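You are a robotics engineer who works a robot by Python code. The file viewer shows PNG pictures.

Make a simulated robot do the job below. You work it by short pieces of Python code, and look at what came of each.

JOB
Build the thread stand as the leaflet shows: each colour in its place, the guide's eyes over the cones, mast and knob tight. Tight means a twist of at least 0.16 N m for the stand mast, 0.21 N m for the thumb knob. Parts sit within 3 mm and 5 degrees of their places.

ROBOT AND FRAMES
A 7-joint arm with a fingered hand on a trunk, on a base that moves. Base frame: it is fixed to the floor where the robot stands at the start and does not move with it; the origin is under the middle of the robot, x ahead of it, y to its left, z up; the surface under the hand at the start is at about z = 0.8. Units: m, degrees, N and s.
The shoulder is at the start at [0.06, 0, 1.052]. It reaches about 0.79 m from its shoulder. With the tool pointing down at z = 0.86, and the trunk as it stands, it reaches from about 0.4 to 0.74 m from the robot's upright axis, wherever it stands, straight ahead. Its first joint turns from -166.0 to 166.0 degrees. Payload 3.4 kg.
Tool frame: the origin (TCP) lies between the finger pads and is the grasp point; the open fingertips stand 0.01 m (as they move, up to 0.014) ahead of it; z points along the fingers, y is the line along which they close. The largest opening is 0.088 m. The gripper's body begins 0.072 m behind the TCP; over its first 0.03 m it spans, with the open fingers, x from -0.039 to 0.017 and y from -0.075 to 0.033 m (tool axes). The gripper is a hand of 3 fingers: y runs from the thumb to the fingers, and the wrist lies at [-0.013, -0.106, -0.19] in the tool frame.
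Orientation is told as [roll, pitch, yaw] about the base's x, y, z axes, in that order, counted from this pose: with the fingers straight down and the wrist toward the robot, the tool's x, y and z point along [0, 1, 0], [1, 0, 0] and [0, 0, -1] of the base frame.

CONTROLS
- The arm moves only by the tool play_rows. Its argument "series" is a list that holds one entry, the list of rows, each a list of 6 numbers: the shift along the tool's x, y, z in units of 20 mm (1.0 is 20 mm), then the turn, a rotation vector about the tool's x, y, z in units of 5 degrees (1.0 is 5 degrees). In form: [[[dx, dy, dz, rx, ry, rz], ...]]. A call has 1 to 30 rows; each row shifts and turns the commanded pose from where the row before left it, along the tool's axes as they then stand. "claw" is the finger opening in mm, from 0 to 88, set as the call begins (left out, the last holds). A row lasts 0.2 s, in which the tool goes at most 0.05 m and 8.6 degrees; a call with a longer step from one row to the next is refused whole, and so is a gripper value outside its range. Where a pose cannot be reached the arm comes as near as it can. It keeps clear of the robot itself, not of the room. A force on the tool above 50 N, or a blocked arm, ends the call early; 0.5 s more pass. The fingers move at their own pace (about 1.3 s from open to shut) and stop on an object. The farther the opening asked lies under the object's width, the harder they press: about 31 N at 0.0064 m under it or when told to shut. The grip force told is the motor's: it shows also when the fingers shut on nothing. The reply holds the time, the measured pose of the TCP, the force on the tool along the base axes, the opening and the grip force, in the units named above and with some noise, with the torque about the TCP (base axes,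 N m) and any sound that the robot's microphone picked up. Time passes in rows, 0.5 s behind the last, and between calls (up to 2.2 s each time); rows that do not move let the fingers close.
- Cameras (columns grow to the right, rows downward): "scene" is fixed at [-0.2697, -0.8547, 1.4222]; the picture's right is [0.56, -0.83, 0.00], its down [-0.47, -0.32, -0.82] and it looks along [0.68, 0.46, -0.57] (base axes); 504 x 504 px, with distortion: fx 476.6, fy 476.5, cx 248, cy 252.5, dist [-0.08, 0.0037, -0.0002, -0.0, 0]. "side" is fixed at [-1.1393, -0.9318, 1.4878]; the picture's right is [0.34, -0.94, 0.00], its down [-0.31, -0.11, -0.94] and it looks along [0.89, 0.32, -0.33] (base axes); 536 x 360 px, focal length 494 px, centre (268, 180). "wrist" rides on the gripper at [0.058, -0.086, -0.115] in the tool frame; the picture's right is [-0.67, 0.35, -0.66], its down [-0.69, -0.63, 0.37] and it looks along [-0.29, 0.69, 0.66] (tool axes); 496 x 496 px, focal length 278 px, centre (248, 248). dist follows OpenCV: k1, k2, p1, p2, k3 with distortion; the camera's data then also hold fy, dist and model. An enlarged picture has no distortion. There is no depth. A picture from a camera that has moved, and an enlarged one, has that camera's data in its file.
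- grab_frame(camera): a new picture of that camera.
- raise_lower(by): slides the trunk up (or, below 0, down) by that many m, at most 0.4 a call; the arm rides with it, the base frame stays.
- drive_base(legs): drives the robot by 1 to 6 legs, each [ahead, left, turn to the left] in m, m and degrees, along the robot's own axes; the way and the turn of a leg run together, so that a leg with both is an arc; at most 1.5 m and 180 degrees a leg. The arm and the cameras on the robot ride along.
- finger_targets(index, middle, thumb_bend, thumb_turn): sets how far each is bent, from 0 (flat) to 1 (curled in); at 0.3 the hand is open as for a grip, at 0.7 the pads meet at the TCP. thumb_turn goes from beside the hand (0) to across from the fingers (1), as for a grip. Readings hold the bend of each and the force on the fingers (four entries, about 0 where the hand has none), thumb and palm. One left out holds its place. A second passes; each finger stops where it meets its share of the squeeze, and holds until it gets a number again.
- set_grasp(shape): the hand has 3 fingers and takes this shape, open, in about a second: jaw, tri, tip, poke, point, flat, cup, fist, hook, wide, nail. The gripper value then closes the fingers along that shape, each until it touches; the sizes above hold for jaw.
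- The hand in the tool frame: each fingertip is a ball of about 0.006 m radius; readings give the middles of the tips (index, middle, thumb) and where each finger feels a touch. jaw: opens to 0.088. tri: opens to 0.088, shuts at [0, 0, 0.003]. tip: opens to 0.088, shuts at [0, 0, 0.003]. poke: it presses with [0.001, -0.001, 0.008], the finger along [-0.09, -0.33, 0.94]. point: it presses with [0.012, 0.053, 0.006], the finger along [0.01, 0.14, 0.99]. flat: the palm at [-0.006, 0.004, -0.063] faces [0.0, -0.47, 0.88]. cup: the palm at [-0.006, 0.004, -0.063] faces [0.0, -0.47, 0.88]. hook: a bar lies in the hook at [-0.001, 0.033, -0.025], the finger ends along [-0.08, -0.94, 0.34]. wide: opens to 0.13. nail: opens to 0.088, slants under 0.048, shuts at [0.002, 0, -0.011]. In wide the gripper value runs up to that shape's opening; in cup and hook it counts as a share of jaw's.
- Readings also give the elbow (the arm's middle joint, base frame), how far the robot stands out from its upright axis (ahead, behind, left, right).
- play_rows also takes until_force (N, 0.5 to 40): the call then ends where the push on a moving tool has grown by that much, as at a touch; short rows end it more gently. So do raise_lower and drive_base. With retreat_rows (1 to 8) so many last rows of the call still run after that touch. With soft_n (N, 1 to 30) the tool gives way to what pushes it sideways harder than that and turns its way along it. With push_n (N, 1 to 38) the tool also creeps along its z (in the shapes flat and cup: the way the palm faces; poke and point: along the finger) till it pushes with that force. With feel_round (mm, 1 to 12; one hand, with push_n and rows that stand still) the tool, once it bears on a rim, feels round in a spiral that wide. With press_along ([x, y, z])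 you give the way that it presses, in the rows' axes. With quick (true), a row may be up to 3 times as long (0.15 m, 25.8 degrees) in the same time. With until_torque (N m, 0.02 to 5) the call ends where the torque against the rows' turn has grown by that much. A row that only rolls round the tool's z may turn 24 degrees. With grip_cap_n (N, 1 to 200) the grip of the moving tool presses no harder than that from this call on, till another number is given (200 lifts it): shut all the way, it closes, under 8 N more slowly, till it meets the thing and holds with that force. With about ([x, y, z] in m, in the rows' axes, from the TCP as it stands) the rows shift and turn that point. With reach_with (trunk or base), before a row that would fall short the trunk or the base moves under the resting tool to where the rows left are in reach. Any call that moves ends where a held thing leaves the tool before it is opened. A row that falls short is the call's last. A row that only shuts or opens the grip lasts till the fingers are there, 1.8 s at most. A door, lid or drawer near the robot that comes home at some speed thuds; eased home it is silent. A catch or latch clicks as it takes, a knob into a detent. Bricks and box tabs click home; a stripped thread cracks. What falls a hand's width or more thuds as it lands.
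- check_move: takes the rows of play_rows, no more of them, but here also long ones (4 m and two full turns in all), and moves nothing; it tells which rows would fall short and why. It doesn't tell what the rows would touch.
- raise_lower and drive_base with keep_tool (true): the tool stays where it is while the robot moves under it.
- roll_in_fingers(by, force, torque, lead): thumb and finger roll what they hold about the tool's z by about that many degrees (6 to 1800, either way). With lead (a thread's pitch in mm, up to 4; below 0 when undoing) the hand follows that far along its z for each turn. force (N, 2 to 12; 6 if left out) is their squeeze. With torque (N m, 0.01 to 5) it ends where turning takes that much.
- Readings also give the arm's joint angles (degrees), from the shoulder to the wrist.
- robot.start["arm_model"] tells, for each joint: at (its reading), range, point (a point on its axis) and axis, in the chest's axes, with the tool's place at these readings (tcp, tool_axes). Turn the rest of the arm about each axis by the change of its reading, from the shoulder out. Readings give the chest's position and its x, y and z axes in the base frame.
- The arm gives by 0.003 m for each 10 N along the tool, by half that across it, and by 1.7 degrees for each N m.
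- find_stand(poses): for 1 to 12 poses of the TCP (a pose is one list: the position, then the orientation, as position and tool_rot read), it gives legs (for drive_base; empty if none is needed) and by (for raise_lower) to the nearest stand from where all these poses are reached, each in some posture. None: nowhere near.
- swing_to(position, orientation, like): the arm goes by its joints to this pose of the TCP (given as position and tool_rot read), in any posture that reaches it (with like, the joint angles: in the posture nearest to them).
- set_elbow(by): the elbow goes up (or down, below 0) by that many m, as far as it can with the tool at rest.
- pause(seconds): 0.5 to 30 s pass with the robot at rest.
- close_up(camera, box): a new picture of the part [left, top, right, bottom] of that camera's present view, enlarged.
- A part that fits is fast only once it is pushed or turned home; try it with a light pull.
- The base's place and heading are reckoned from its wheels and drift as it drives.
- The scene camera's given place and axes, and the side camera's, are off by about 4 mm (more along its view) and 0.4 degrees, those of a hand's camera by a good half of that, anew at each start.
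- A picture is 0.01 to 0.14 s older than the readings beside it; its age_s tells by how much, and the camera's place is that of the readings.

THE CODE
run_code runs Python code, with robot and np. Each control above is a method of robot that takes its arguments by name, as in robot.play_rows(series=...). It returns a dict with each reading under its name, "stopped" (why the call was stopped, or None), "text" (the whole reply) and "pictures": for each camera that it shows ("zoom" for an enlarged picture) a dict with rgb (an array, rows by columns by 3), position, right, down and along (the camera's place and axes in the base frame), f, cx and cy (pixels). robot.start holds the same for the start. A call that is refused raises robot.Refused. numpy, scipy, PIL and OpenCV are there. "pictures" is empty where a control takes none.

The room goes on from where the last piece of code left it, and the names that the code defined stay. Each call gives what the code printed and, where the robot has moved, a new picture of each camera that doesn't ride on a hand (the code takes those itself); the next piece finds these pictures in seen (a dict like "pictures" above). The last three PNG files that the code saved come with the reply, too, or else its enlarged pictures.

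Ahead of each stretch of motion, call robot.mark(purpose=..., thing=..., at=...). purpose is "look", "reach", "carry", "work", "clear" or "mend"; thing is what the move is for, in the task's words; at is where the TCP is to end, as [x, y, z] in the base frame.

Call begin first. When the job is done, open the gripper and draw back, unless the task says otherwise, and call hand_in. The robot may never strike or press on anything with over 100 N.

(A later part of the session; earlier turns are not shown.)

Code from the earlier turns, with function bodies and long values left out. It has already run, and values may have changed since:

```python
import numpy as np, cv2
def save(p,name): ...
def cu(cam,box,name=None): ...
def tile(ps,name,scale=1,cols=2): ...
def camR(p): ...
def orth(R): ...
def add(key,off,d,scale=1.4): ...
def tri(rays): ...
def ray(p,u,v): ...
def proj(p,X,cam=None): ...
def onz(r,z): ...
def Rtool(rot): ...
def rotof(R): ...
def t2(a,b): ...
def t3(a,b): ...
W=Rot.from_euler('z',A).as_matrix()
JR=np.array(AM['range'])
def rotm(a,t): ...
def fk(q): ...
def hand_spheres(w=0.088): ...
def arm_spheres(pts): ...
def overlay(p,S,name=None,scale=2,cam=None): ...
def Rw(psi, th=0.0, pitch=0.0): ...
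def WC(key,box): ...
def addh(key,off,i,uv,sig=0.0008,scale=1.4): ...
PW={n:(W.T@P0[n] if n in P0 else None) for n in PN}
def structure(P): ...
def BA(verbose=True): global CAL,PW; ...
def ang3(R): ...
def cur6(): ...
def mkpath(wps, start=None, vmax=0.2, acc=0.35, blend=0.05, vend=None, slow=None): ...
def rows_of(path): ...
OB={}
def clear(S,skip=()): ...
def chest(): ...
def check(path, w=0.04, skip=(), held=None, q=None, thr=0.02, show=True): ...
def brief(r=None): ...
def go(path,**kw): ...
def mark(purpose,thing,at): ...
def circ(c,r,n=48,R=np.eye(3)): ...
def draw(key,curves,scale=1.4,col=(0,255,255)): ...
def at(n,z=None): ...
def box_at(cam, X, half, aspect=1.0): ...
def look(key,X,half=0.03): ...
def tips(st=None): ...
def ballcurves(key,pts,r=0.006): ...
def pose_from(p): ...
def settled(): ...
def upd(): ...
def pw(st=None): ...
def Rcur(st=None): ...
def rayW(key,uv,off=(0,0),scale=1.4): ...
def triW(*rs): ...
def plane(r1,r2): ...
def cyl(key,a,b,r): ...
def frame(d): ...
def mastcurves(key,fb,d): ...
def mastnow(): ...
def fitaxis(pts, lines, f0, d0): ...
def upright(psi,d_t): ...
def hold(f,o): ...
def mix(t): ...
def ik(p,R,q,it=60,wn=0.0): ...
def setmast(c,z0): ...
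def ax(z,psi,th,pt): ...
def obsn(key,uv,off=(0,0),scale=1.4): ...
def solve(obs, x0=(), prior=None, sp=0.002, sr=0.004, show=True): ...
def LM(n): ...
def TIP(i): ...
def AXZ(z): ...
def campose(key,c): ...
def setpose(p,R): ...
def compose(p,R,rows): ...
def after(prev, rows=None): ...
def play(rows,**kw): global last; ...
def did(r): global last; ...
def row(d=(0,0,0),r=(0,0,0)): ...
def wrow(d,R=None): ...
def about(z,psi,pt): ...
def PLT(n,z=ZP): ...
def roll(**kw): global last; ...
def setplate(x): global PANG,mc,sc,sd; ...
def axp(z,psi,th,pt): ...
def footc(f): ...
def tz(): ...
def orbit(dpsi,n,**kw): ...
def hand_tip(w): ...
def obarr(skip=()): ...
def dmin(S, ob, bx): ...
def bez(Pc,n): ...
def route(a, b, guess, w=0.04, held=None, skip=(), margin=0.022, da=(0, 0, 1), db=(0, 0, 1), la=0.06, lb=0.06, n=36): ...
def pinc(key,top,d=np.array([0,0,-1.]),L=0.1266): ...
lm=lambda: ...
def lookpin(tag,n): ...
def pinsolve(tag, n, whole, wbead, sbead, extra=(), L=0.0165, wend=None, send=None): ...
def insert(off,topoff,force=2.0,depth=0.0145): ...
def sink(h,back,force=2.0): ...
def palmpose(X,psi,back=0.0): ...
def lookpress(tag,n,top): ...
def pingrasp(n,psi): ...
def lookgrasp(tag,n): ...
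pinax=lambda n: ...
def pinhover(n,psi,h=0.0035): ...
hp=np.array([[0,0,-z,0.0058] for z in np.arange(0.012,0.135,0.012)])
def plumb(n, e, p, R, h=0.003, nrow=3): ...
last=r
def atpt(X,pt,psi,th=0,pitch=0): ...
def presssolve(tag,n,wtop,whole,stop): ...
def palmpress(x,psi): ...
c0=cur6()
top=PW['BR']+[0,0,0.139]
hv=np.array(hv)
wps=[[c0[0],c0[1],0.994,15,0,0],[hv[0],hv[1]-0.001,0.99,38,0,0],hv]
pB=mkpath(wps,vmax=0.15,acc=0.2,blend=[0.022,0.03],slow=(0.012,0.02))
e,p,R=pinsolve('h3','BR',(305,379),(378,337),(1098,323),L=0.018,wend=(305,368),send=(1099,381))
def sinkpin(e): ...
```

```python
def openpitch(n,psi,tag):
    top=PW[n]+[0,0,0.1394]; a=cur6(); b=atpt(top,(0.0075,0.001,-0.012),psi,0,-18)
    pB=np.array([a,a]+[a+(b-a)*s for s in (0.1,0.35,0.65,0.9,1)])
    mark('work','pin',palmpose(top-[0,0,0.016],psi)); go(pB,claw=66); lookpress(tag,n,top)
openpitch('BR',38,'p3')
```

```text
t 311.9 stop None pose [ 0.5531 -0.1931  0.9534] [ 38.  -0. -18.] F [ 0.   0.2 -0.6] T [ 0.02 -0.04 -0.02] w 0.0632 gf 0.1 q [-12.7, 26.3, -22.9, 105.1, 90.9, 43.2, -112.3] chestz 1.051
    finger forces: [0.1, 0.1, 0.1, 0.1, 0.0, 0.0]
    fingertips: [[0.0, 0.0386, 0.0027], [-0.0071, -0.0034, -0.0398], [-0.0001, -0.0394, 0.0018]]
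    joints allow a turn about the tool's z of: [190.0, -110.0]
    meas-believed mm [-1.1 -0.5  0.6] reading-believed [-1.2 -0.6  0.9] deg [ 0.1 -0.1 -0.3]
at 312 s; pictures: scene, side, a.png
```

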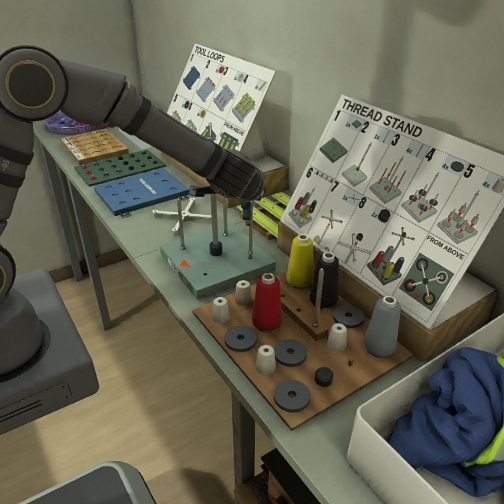

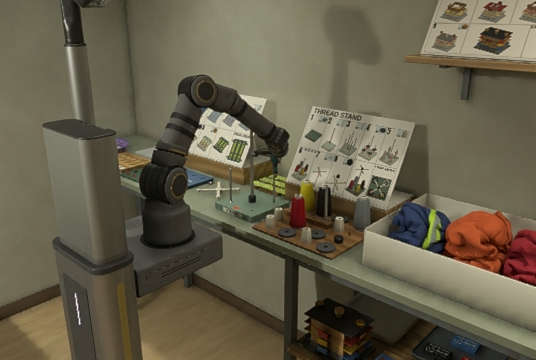

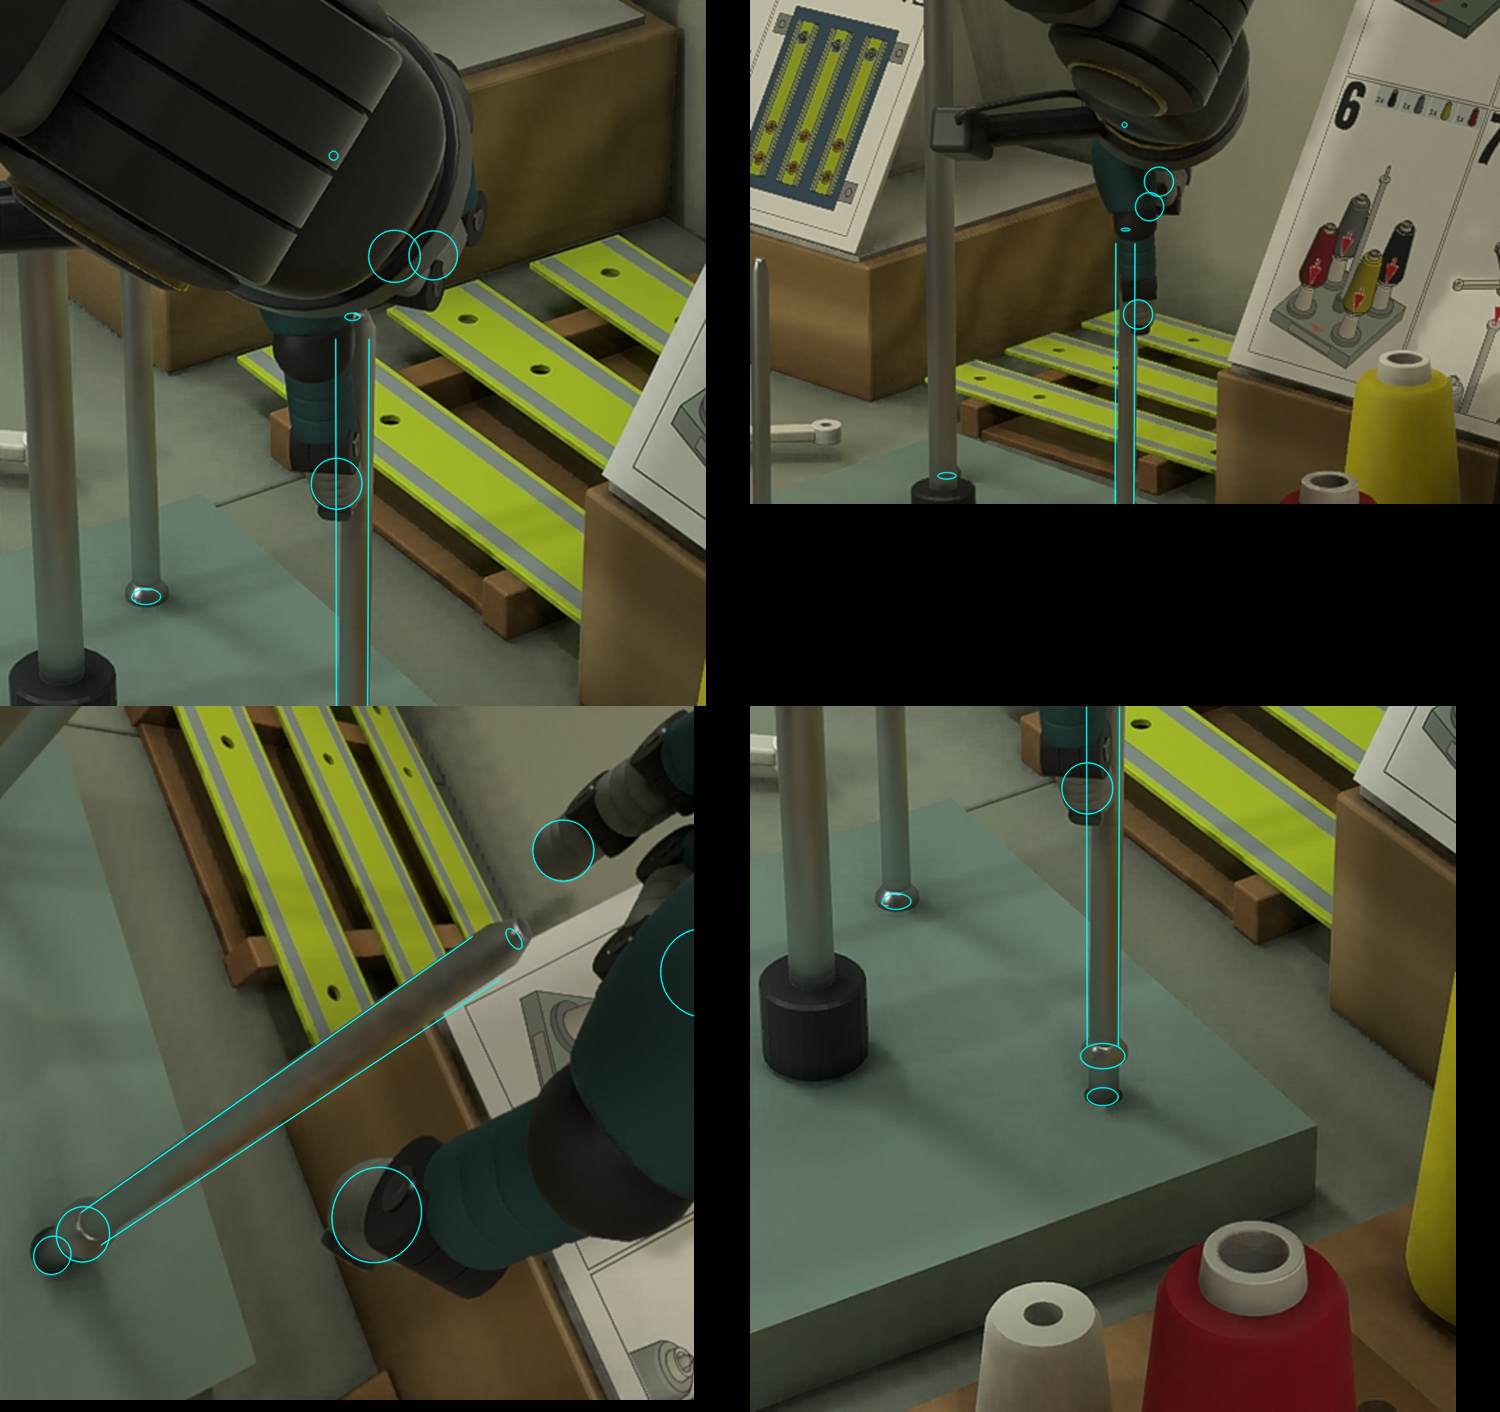

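```python
x,p,R=presssolve('p3','BR',(521,931),(52,1250),(359,313)); setpose(p,R)
x[:2]=(x[:2]+PW['BR'][:2])/2
palmpress(x,38); lookpress('p3b','BR',PW['BR']+[0,0,0.1286])
```

```text
hand err mm [-0.1 -0.9 -0.1] deg [-0.05 -0.    0.  ] res [-0.  -0.   0.   0.1  0.   0. ]
top-hole [0.002  0.0001 0.1398] in tool [ 0.007   0.0033 -0.0118]
t 313.3 stop None pose [ 0.5657 -0.1834  0.906 ] [ 38.  -0. -18.] F [-1.   0.   0.3] T [-0.01 -0.01  0.01] w 0.0632 gf 0.1 q [-11.4, 34.4, -19.8, 102.7, 99.4, 42.3, -120.2] chestz 1.051
    finger forces: [0.0, 0.0, 0.0, 0.0, 0.0, 0.0]
    fingertips: [[0.0, 0.0386, 0.0027], [-0.0071, -0.0034, -0.0398], [-0.0001, -0.0394, 0.0018]]
    joints allow a turn about the tool's z of: [180.0, -100.0]
    meas-believed mm [-1.4  1.9  1.5] reading-believed [0.2 2.2 0.9] deg [ 0.3 -0.1 -0.2]
t 315.6 stop None pose [ 0.5657 -0.1834  0.879 ] [ 38.  -0. -18.] F [ 0.4  0.4 14.5] T [-0.12  0.28 -0.04] w 0.0632 gf 0.1 q [-10.6, 37.5, -18.8, 102.2, 102.9, 42.5, -124.0] chestz 1.0502
    finger forces: [0.0, 0.0, 0.0, 0.0, 0.0, 15.1]
    fingertips: [[0.0, 0.0386, 0.0027], [-0.0071, -0.0034, -0.0398], [-0.0001, -0.0394, 0.0018]]
    joints allow a turn about the tool's z of: [190.0, -100.0]
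    heard: snap
    meas-believed mm [-0.8  0.   7.1] reading-believed [-1.5  1.3  6.8] deg [ 0.2  0.  -0.2]
down 27.0 snap
at 316 s; pictures: scene, side, a.png
```

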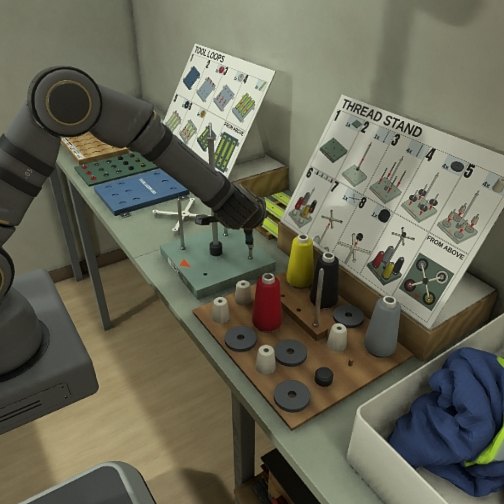

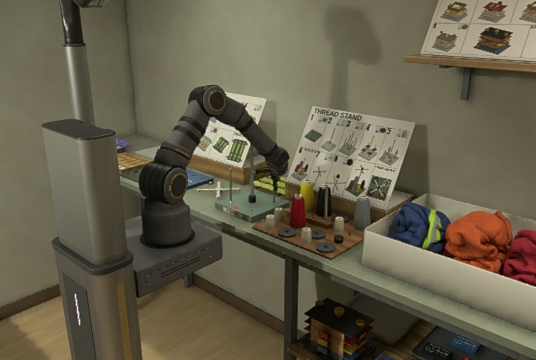

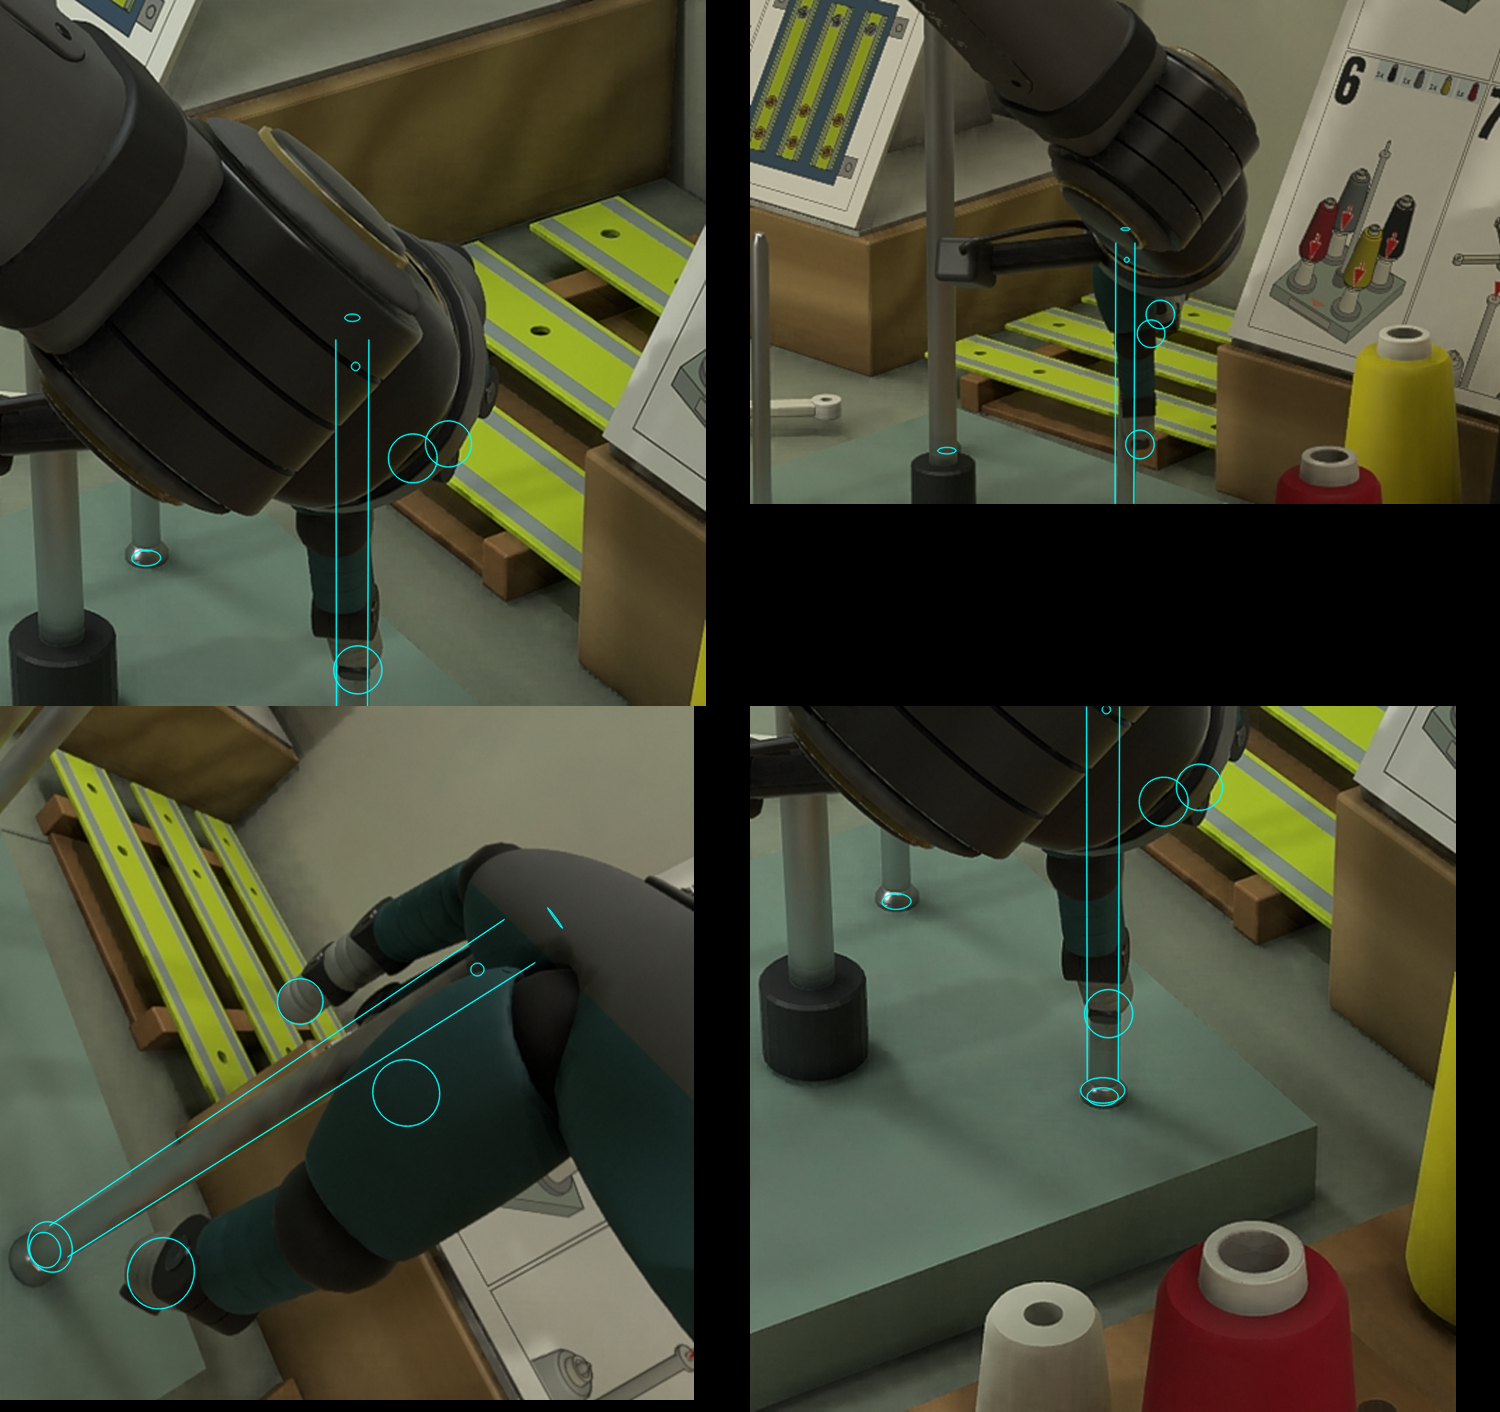

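```python
OB['pBR']=(PW['BR'][0],PW['BR'][1],0.8257,0.954,0.004,0.004)
c0=cur6(); up=c0.copy(); up[2]=0.982; up[5]=-14; up[:2]-=0.003*np.array([np.cos(np.radians(38)),np.sin(np.radians(38))])
pA=mkpath([np.r_[c0[:2],0.94,c0[3:]],up],vmax=0.15); q1=check(pA,w=0.066,skip=('pBR',),thr=0.03)
g=pingrasp('pin4',10); g[2]-=0.0005
wps=[[0.55,-0.23,0.995,32,0,-7],[g[0],g[1]+0.002,0.987,10,0,0],g]
pB=mkpath(wps,start=up,vmax=0.24,blend=[0.04,0.025],slow=(0.015,0.04)); check(pB[:5],w=0.06,q=q1,thr=0.03); check(pB,w=0.02,q=q1,skip=('pin4',),thr=0.03)
mark('clear','pin',up); go(pA)
mark('reach','pin',g); go(pB,claw=20); lookgrasp('g4','pin4')
```

```text
rows 6 ikerr 0.0 qend [-15  26 -23  98  76  42 -95] margin 45.0 {}
rows 4 ikerr 0.0 qend [-15  23 -31  97  61  43 -79] margin 49.0 {'pBR': (19, 0)}
rows 13 ikerr 0.0 qend [  1  34 -35  91  63  45 -77] margin 49.0 {'pBR': (17, 0)}
t 317.2 stop None pose [ 0.5634 -0.1852  0.982 ] [ 38.  -0. -14.] F [-0.1 -0.7 -0.6] T [-0.01 -0.01 -0.03] w 0.0632 gf 0.1 q [-17.5, 26.1, -26.6, 98.0, 77.7, 42.8, -95.6] chestz 1.0504
    finger forces: [0.0, 0.0, 0.1, 0.1, 0.0, 0.1]
    fingertips: [[0.0, 0.0386, 0.0027], [-0.0071, -0.0034, -0.0398], [-0.0001, -0.0394, 0.0018]]
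    joints allow a turn about the tool's z of: [40.0, -80.0]
    meas-believed mm [-1.7  1.2  0.1] reading-believed [ 0.7  0.9 -2.2] deg [ 0.2 -0.   0.1]
t 320.3 stop None pose [ 0.53   -0.4303  0.9444] [10.  0.  0.] F [-0.2  0.3  0.5] T [0.02 0.01 0.  ] w 0.0216 gf 0.1 q [-1.2, 35.3, -38.5, 90.5, 65.6, 47.4, -78.8] chestz 1.0502
    finger forces: [0.0, 0.0, 0.1, 0.0, 0.0, 0.1]
    fingertips: [[0.0005, 0.0148, 0.0025], [-0.0071, -0.0034, -0.0398], [0.0, -0.0166, 0.002]]
    joints allow a turn about the tool's z of: [140.0, -70.0]
    meas-believed mm [ 0.9  0.4 -0.1] reading-believed [ 0.7  0.8 -1.3] deg [ 0.6  0.3 -0. ]
at 320 s; pictures: scene, side, a.png
```

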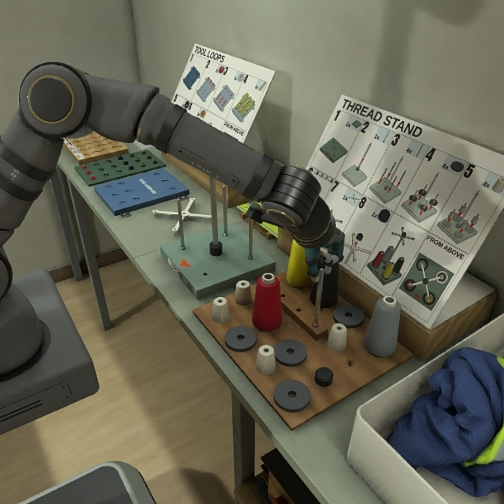

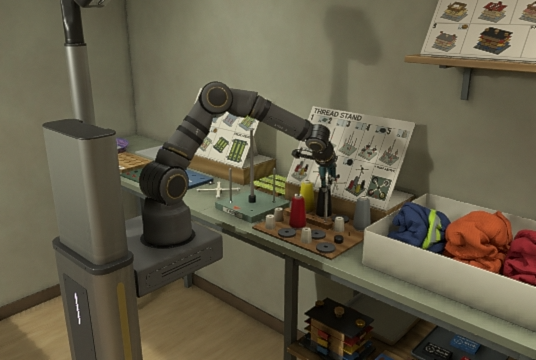

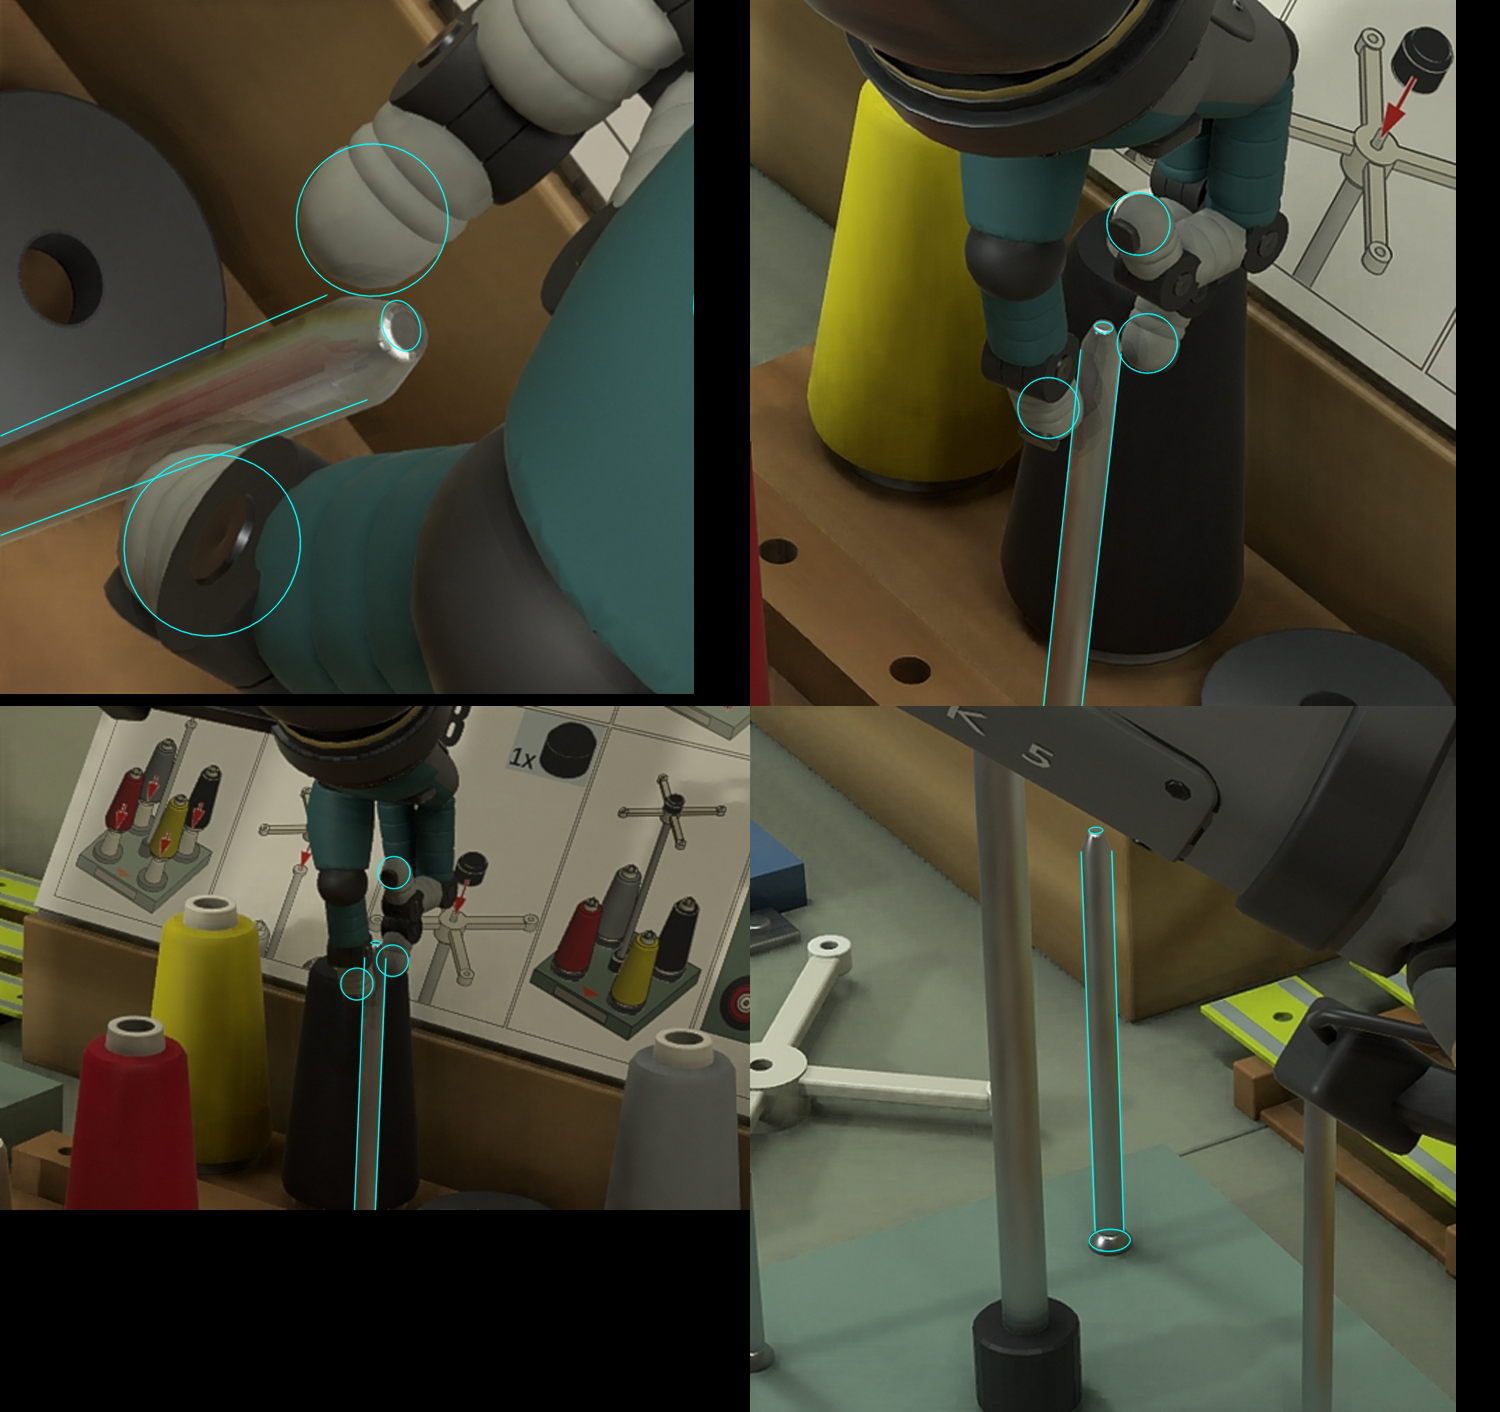

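```python
x,p,R=solve([(obsn('w_g4',(405,331)),LM('pin4'),1.5e-4),(obsn('w_g4',(0,493)),pinax('pin4'),3e-4),(obsn('s_g4',(1149,341),(750,0)),TIP(0),7e-4),(obsn('s_g4',(1046,410),(750,0)),TIP(2),7e-4)],sp=0.003)
t_=R.T@(PW['pin4']-p); print('pin top in tool',t_*1000); setpose(p,Rcur()); ptp=np.array([0.0005,0,t_[2]])
play([row()]*2,claw=0,grip_cap_n=5); OB.pop('pin4',None)
hv=np.array(pinhover('FR',5,0.003)); hv[2]+=ptp[2]+0.009; c0=cur6()
wps=[[c0[0],c0[1],0.998,10,0,0],[0.527,-0.31,1.0,8,0,0],[hv[0]+0.001,hv[1]-0.001,0.995,5,0,0],hv]
pB=mkpath(wps,vmax=0.16,acc=0.2,blend=[0.022,0.06,0.03],slow=(0.012,0.02)); print(np.round(pB,3))
check(pB,w=0.01,held=hp,thr=0.04)
top=PW['FR']+[0,0,0.139]; check(np.array([hv,atpt(top,(0.008,0.001,-0.010),5,0,-18),palmpose(top-[0,0,0.02],5)]),w=0.066,thr=0.05);
```

```text
hand err mm [ 0.3  0.4 -0.3] deg [ 0.03 -0.03 -0.01] res [ 0.   0.  -0.  -0.4  0.4  0.4 -0.5]
pin top in tool [ 0.0745 -1.0372 -9.761 ]
t 322.0 stop None pose [ 0.5303 -0.4299  0.9442] [10.  0.  0.] F [ 0.5 -0.2  0.3] T [ 0.03 -0.01  0.  ] w 0.0031 gf 4.5 q [-1.2, 35.3, -38.6, 90.5, 65.6, 47.4, -78.8] chestz 1.0502
    mean force: [0.04, -0.03, 0.06]
    finger forces: [4.7, 0.0, 0.0, 0.1, 4.8, 0.1]
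    fingertips: [[0.0018, 0.0067, 0.0039], [-0.0073, -0.0034, -0.0441], [0.0001, -0.0095, 0.0019]]
    touch: [[0.0011, 0.0031, 0.0037], -, [-0.0001, -0.0042, 0.0011]]
    joints allow a turn about the tool's z of: [140.0, -70.0]
    meas-believed mm [ 0.4 -0.   0.3] reading-believed [ 0.3  0.4 -1. ] deg [ 0.6  0.2 -0. ]
[[ 0.53  -0.43   0.944 10.     0.     0.   ]
 [ 0.53  -0.43   0.948 10.     0.     0.   ]
 [ 0.53  -0.43   0.959 10.     0.     0.   ]
 [ 0.53  -0.43   0.978  9.999  0.     0.   ]
 [ 0.53  -0.425  0.992  9.924  0.     0.   ]
 [ 0.53  -0.413  0.998  9.723  0.     0.   ]
 [ 0.529 -0.393  0.999  9.388  0.     0.   ]
 [ 0.528 -0.366  0.999  8.926  0.     0.   ]
 [ 0.525 -0.335  0.999  8.38   0.     0.   ]
 [ 0.516 -0.305  0.999  7.796  0.     0.   ]
 [ 0.502 -0.277  0.999  7.189  0.     0.   ]
 [ 0.485 -0.252  0.998  6.576  0.     0.   ]
 [ 0.467 -0.227  0.997  5.973  0.     0.   ]
 [ 0.453 -0.207  0.996  5.49   0.     0.   ]
 [ 0.443 -0.194  0.99   5.171  0.     0.   ]
 [ 0.439 -0.188  0.98   5.029  0.     0.   ]
 [ 0.438 -0.186  0.974  5.005  0.     0.   ]
 [ 0.438 -0.186  0.97   5.     0.     0.   ]
 [ 0.437 -0.186  0.966  5.     0.     0.   ]
 [ 0.437 -0.186  0.964  5.     0.     0.   ]]
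rows 19 ikerr 0.0 qend [-55  -1 -45 128 -12  17  14] margin 19.0 {'H:holder': (-6, 0), 'H:plate': (0, 18), 'H:tray': (0, 0), 'H:table': (6, 0), 'H:adB': (18, 10), 'H:adD': (24, 0), 'H:red': (29, 7), 'mast': (37, 18), 'H:padB': (39, 0)}
rows 2 ikerr 0.0 qend [106 -33 113 140 -24 -34  48] margin 5.0 {'mast': (34, 0), 'plate': (37, 1), 'pBR': (42, 1), 'mfoot': (50, 1)}
at 322 s; pictures: scene, side
```

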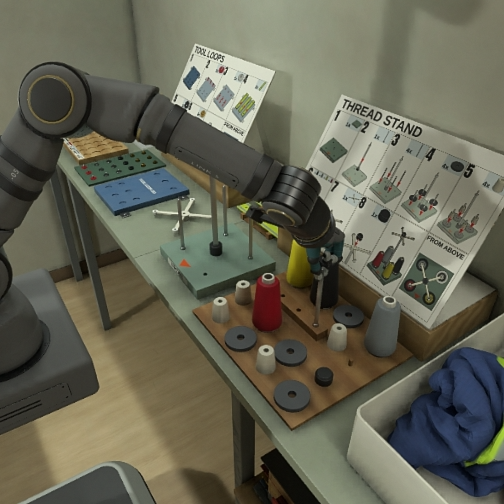

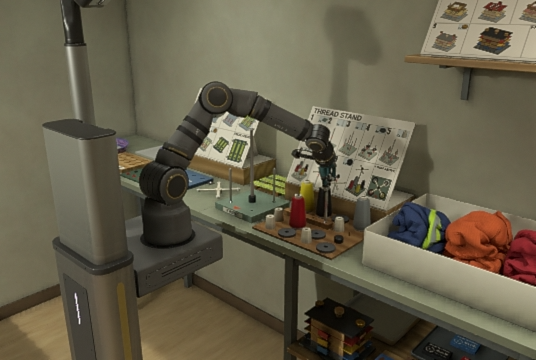

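```python
print(JR)
for psi in (-45,-35,-25,-15,15,25):
    hv=np.array(pinhover('FR',psi,0.003)); hv[2]+=ptp[2]+0.009
    wps=[[c0[0],c0[1],0.998,10,0,0],[0.527,-0.31,1.0,10+(psi-10)*0.45,0,0],[hv[0]+0.001,hv[1]-0.001,0.995,psi,0,0],hv]
    pB=mkpath(wps,vmax=0.16,acc=0.2,blend=[0.022,0.06,0.03],slow=(0.012,0.02)); print('psi',psi)
    q1=check(pB,w=0.01,thr=0.04)
    b=atpt(top,(0.008,0.001,-0.010),psi,0,-18); c_=np.array(palmpose(top-[0,0,0.022],psi))
    q2=check(np.array([hv+(b-hv)*s for s in np.linspace(0,1,6)]),w=0.066,thr=0.04,q=q1); check(np.array([b+(c_-b)*s for s in np.linspace(0,1,6)]),w=0.066,thr=0.04,q=q2)
```

```text
[[-164.  164.]
 [ -84.  118.]
 [-147.  147.]
 [   2.  147.]
 [-164.  164.]
 [-115.  115.]
 [-172.  172.]]
psi -45
rows 22 ikerr 0.0 qend [-95  45 -89 117  20  41  47] margin 30.0 {'mcol': (39, 13)}
rows 5 ikerr 0.0 qend [-104   60  -90  126   17   30   61] margin 21.0 {}
rows 5 ikerr 0.0 qend [-95  65 -76 125  19  20  68] margin 21.0 {'pFL': (21, 4), 'plate': (35, 4)}
psi -35
rows 21 ikerr 0.0 qend [-97  39 -91 121  20  34  37] margin 26.0 {}
rows 5 ikerr 0.0 qend [-107   55  -92  132   20   19   49] margin 15.0 {}
rows 5 ikerr 0.0 qend [-95  59 -75 131  24   8  54] margin 15.0 {'plate': (35, 4), 'pFL': (39, 4)}
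psi -25
rows 21 ikerr 0.0 qend [-99  31 -91 124  18  27  27] margin 23.0 {}
rows 5 ikerr 0.0 qend [-109   46  -93  136   21    8   36] margin 11.0 {}
rows 5 ikerr 0.0 qend [-91  49 -72 135  25  -5  40] margin 11.0 {'plate': (35, 4)}
psi -15
rows 20 ikerr 0.0 qend [-101   22  -93  126   11   22   20] margin 21.0 {}
rows 5 ikerr 0.0 qend [-110   33  -96  140   17   -3   25] margin 7.0 {}
rows 5 ikerr 0.0 qend [-83  37 -67 138  19 -17  29] margin 7.0 {'plate': (35, 4)}
psi 15
rows 19 ikerr 0.0 qend [-46   0 -41 127  18  18 -25] margin 20.0 {'mast': (34, 18)}
rows 5 ikerr 0.0 qend [-91 -36 -82 141  51 -22 -82] margin 6.0 {'mast': (26, 0)}
rows 5 ikerr 0.0 qend [-111  -51 -105  139   29  -34  -73] margin 6.0 {'mast': (26, 4), 'plate': (35, 4), 'pBR': (39, 4)}
psi 25
rows 19 ikerr 0.0 qend [-38   1 -36 125  38  23 -54] margin 22.0 {'mast': (32, 18)}
rows 5 ikerr 0.0 qend [ -35    0  -39  138  111   25 -131] margin 9.0 {'mast': (21, 0)}
rows 5 ikerr 0.0 qend [ -57   32  -61  136  132   50 -132] margin 9.0 {'mast': (17, 4), 'plate': (35, 4), 'mfoot': (39, 4), 'pBR': (40, 4)}
at 322 s; pictures: none, as the robot has not moved
```

```python
psi=22; PP=-14
hv=np.array(pinhover('FR',psi,0.003)); hv[2]+=ptp[2]+0.009
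wps=[[c0[0],c0[1],0.998,10,0,0],[0.527,-0.31,1.0,15,0,0],[hv[0]+0.001,hv[1]-0.001,0.995,psi,0,0],hv]
pB=mkpath(wps,vmax=0.16,acc=0.2,blend=[0.022,0.06,0.03],slow=(0.012,0.02)); q1=check(pB,w=0.01,held=hp,thr=0.04)
b=atpt(top,(0.008,0.001,-0.010),psi,0,PP); c_=np.array(palmpose(top-[0,0,0.022],psi))
p2=np.array([hv+(b-hv)*s for s in np.linspace(0,1,4)]); p3=np.array([b+(c_-b)*s for s in np.linspace(0,1,4)])
q2=check(p2,w=0.062,thr=0.04,q=q1); check(p3,w=0.062,thr=0.04,q=q2)
r=robot.check_move(series=[rows_of(pB)+rows_of(p2)+rows_of(p3)]); print(r['text'])
if r['text'].startswith('every row'):
    mark('carry','pin',hv-np.array([0,0,0.009,0,0,0])); play(rows_of(pB)+[row()]*7); lookpin('h4','FR')
```

```text
rows 19 ikerr 0.0 qend [-41   1 -38 126  34  21 -47] margin 21.0 {'H:holder': (-6, 0), 'H:plate': (0, 18), 'H:tray': (0, 0), 'H:table': (6, 0), 'H:adB': (18, 10), 'H:adD': (24, 0), 'H:red': (29, 7), 'mast': (32, 18), 'H:padB': (39, 0)}
rows 3 ikerr 0.0 qend [ -40   -1  -41  137  103   17 -120] margin 10.0 {'mast': (23, 0)}
rows 3 ikerr 0.0 qend [ -53   25  -55  136  129   38 -133] margin 10.0 {'mast': (22, 2), 'plate': (37, 2), 'mfoot': (37, 2)}
every row is in reach
fingertips at the last pose, as now bent (base frame): [[0.352, -0.345, 0.879], [0.33, -0.353, 0.923], [0.336, -0.346, 0.877]]
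t 327.3 stop None pose [ 0.4375 -0.1856  0.9635] [22.  0.  0.] F [ 0.1 -0.2  0.3] T [ 0.    0.02 -0.01] w 0.0031 gf 5.1 q [-41.7, 0.8, -38.6, 125.9, 34.7, 21.4, -48.2] chestz 1.0504
    mean force: [0.03, 0.08, -0.36]
    finger forces: [4.6, 0.0, 0.0, 0.1, 4.7, 0.1]
    fingertips: [[0.0018, 0.0067, 0.0039], [-0.0072, -0.0022, -0.049], [0.0001, -0.0095, 0.0019]]
    touch: [[0.0007, 0.0027, 0.0031], -, [-0.0005, -0.0043, 0.0028]]
    joints allow a turn about the tool's z of: [0.0, -180.0]
    meas-believed mm [-1.5  0.9  1.4] reading-believed [-0.7  0.4  0.7] deg [ 0.3 -0.1 -0.1]
at 327 s; pictures: scene, side, a.png
```

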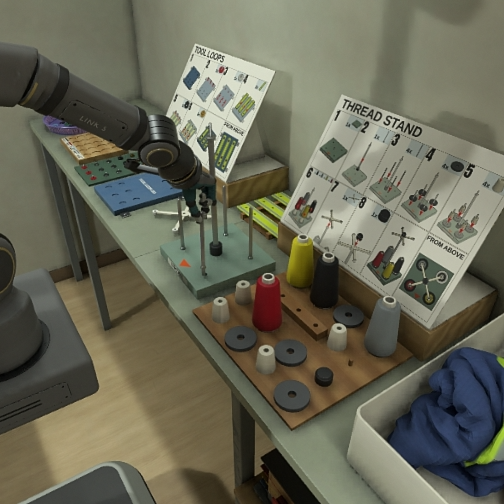

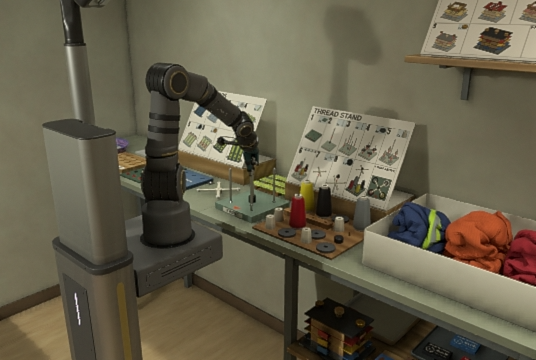

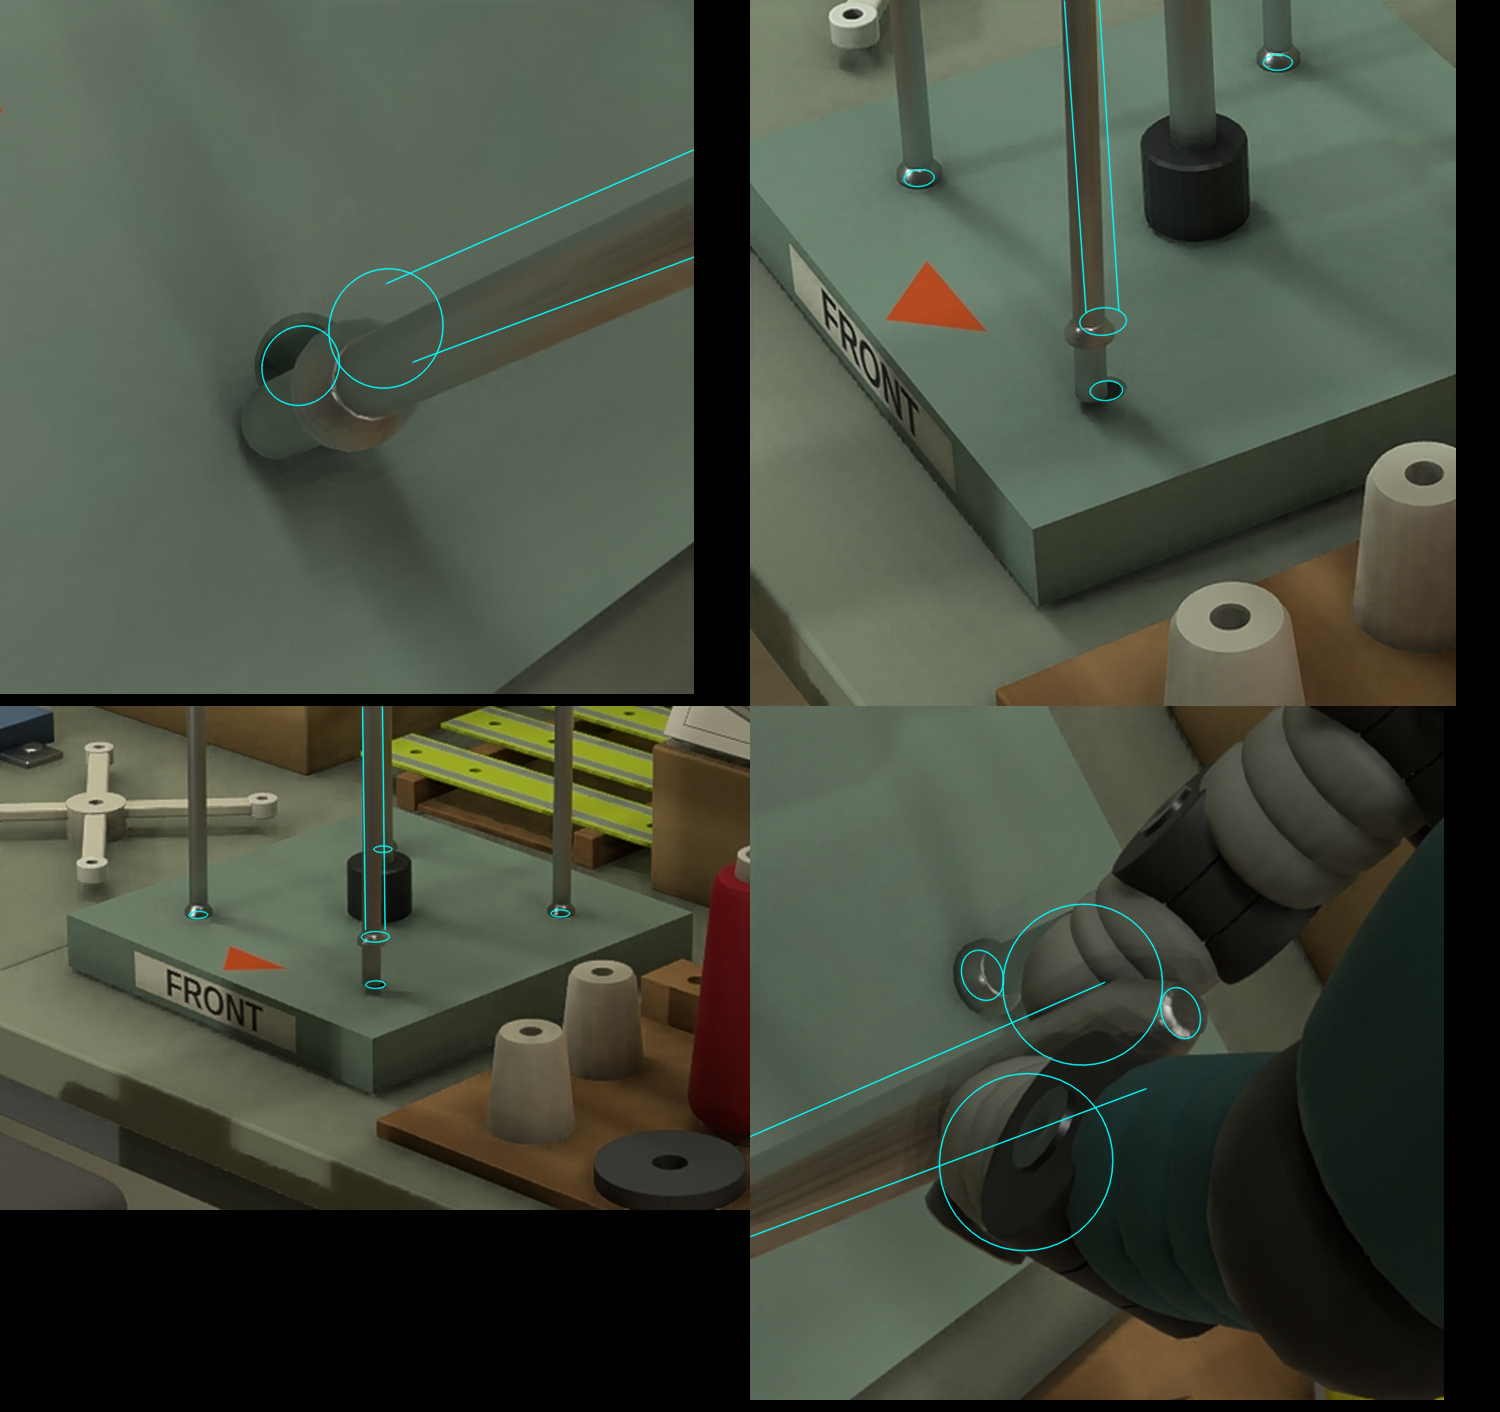

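```python
e,p,R=pinsolve('h4','FR',(301,361),(354,389),(1089,332),L=0.018,wend=(280,421),send=(1091,394))
setpose(p,R); d=np.array([-e[0],-e[1],0.0022-e[2]]); play([wrow(d*s) for s in (0.1,0.24,0.32,0.24,0.1)]+[row()]*5); lookpin('h4b','FR')
```

```text
hand err mm [-0.3 -0.3  0.9] deg [-0.02  0.07  0.01] res [-0.1  0.   0.1 -0.1 -0.1  0.2 -0.1  0.3 -0.2 -0.1]
bead [-0.0055 -0.0034  0.0222] end [-0.0064 -0.0039  0.0042] top [ 0.0002 -0.0001  0.1485]
t 329.4 stop None pose [ 0.4436 -0.182   0.9624] [22.   0.   0.1] F [-0.7 -0.5 -0.8] T [-0.02 -0.01  0.  ] w 0.0035 gf 4.7 q [-41.6, 2.7, -38.2, 124.7, 37.1, 21.5, -49.5] chestz 1.0504
    mean force: [-0.28, 0.11, -0.4]
    finger forces: [4.3, 0.0, 0.1, 0.0, 4.3, 0.0]
    fingertips: [[0.0018, 0.0067, 0.0039], [-0.0072, -0.0022, -0.049], [0.0001, -0.0095, 0.0019]]
    touch: [[0.0004, 0.0029, 0.0033], -, [0.0006, -0.0039, 0.003]]
    joints allow a turn about the tool's z of: [0.0, -180.0]
    meas-believed mm [-0.5  0.7 -1.2] reading-believed [-1.1  0.6  0. ] deg [ 0.3 -0.  -0.2]
at 329 s; pictures: scene, side, a.png
```

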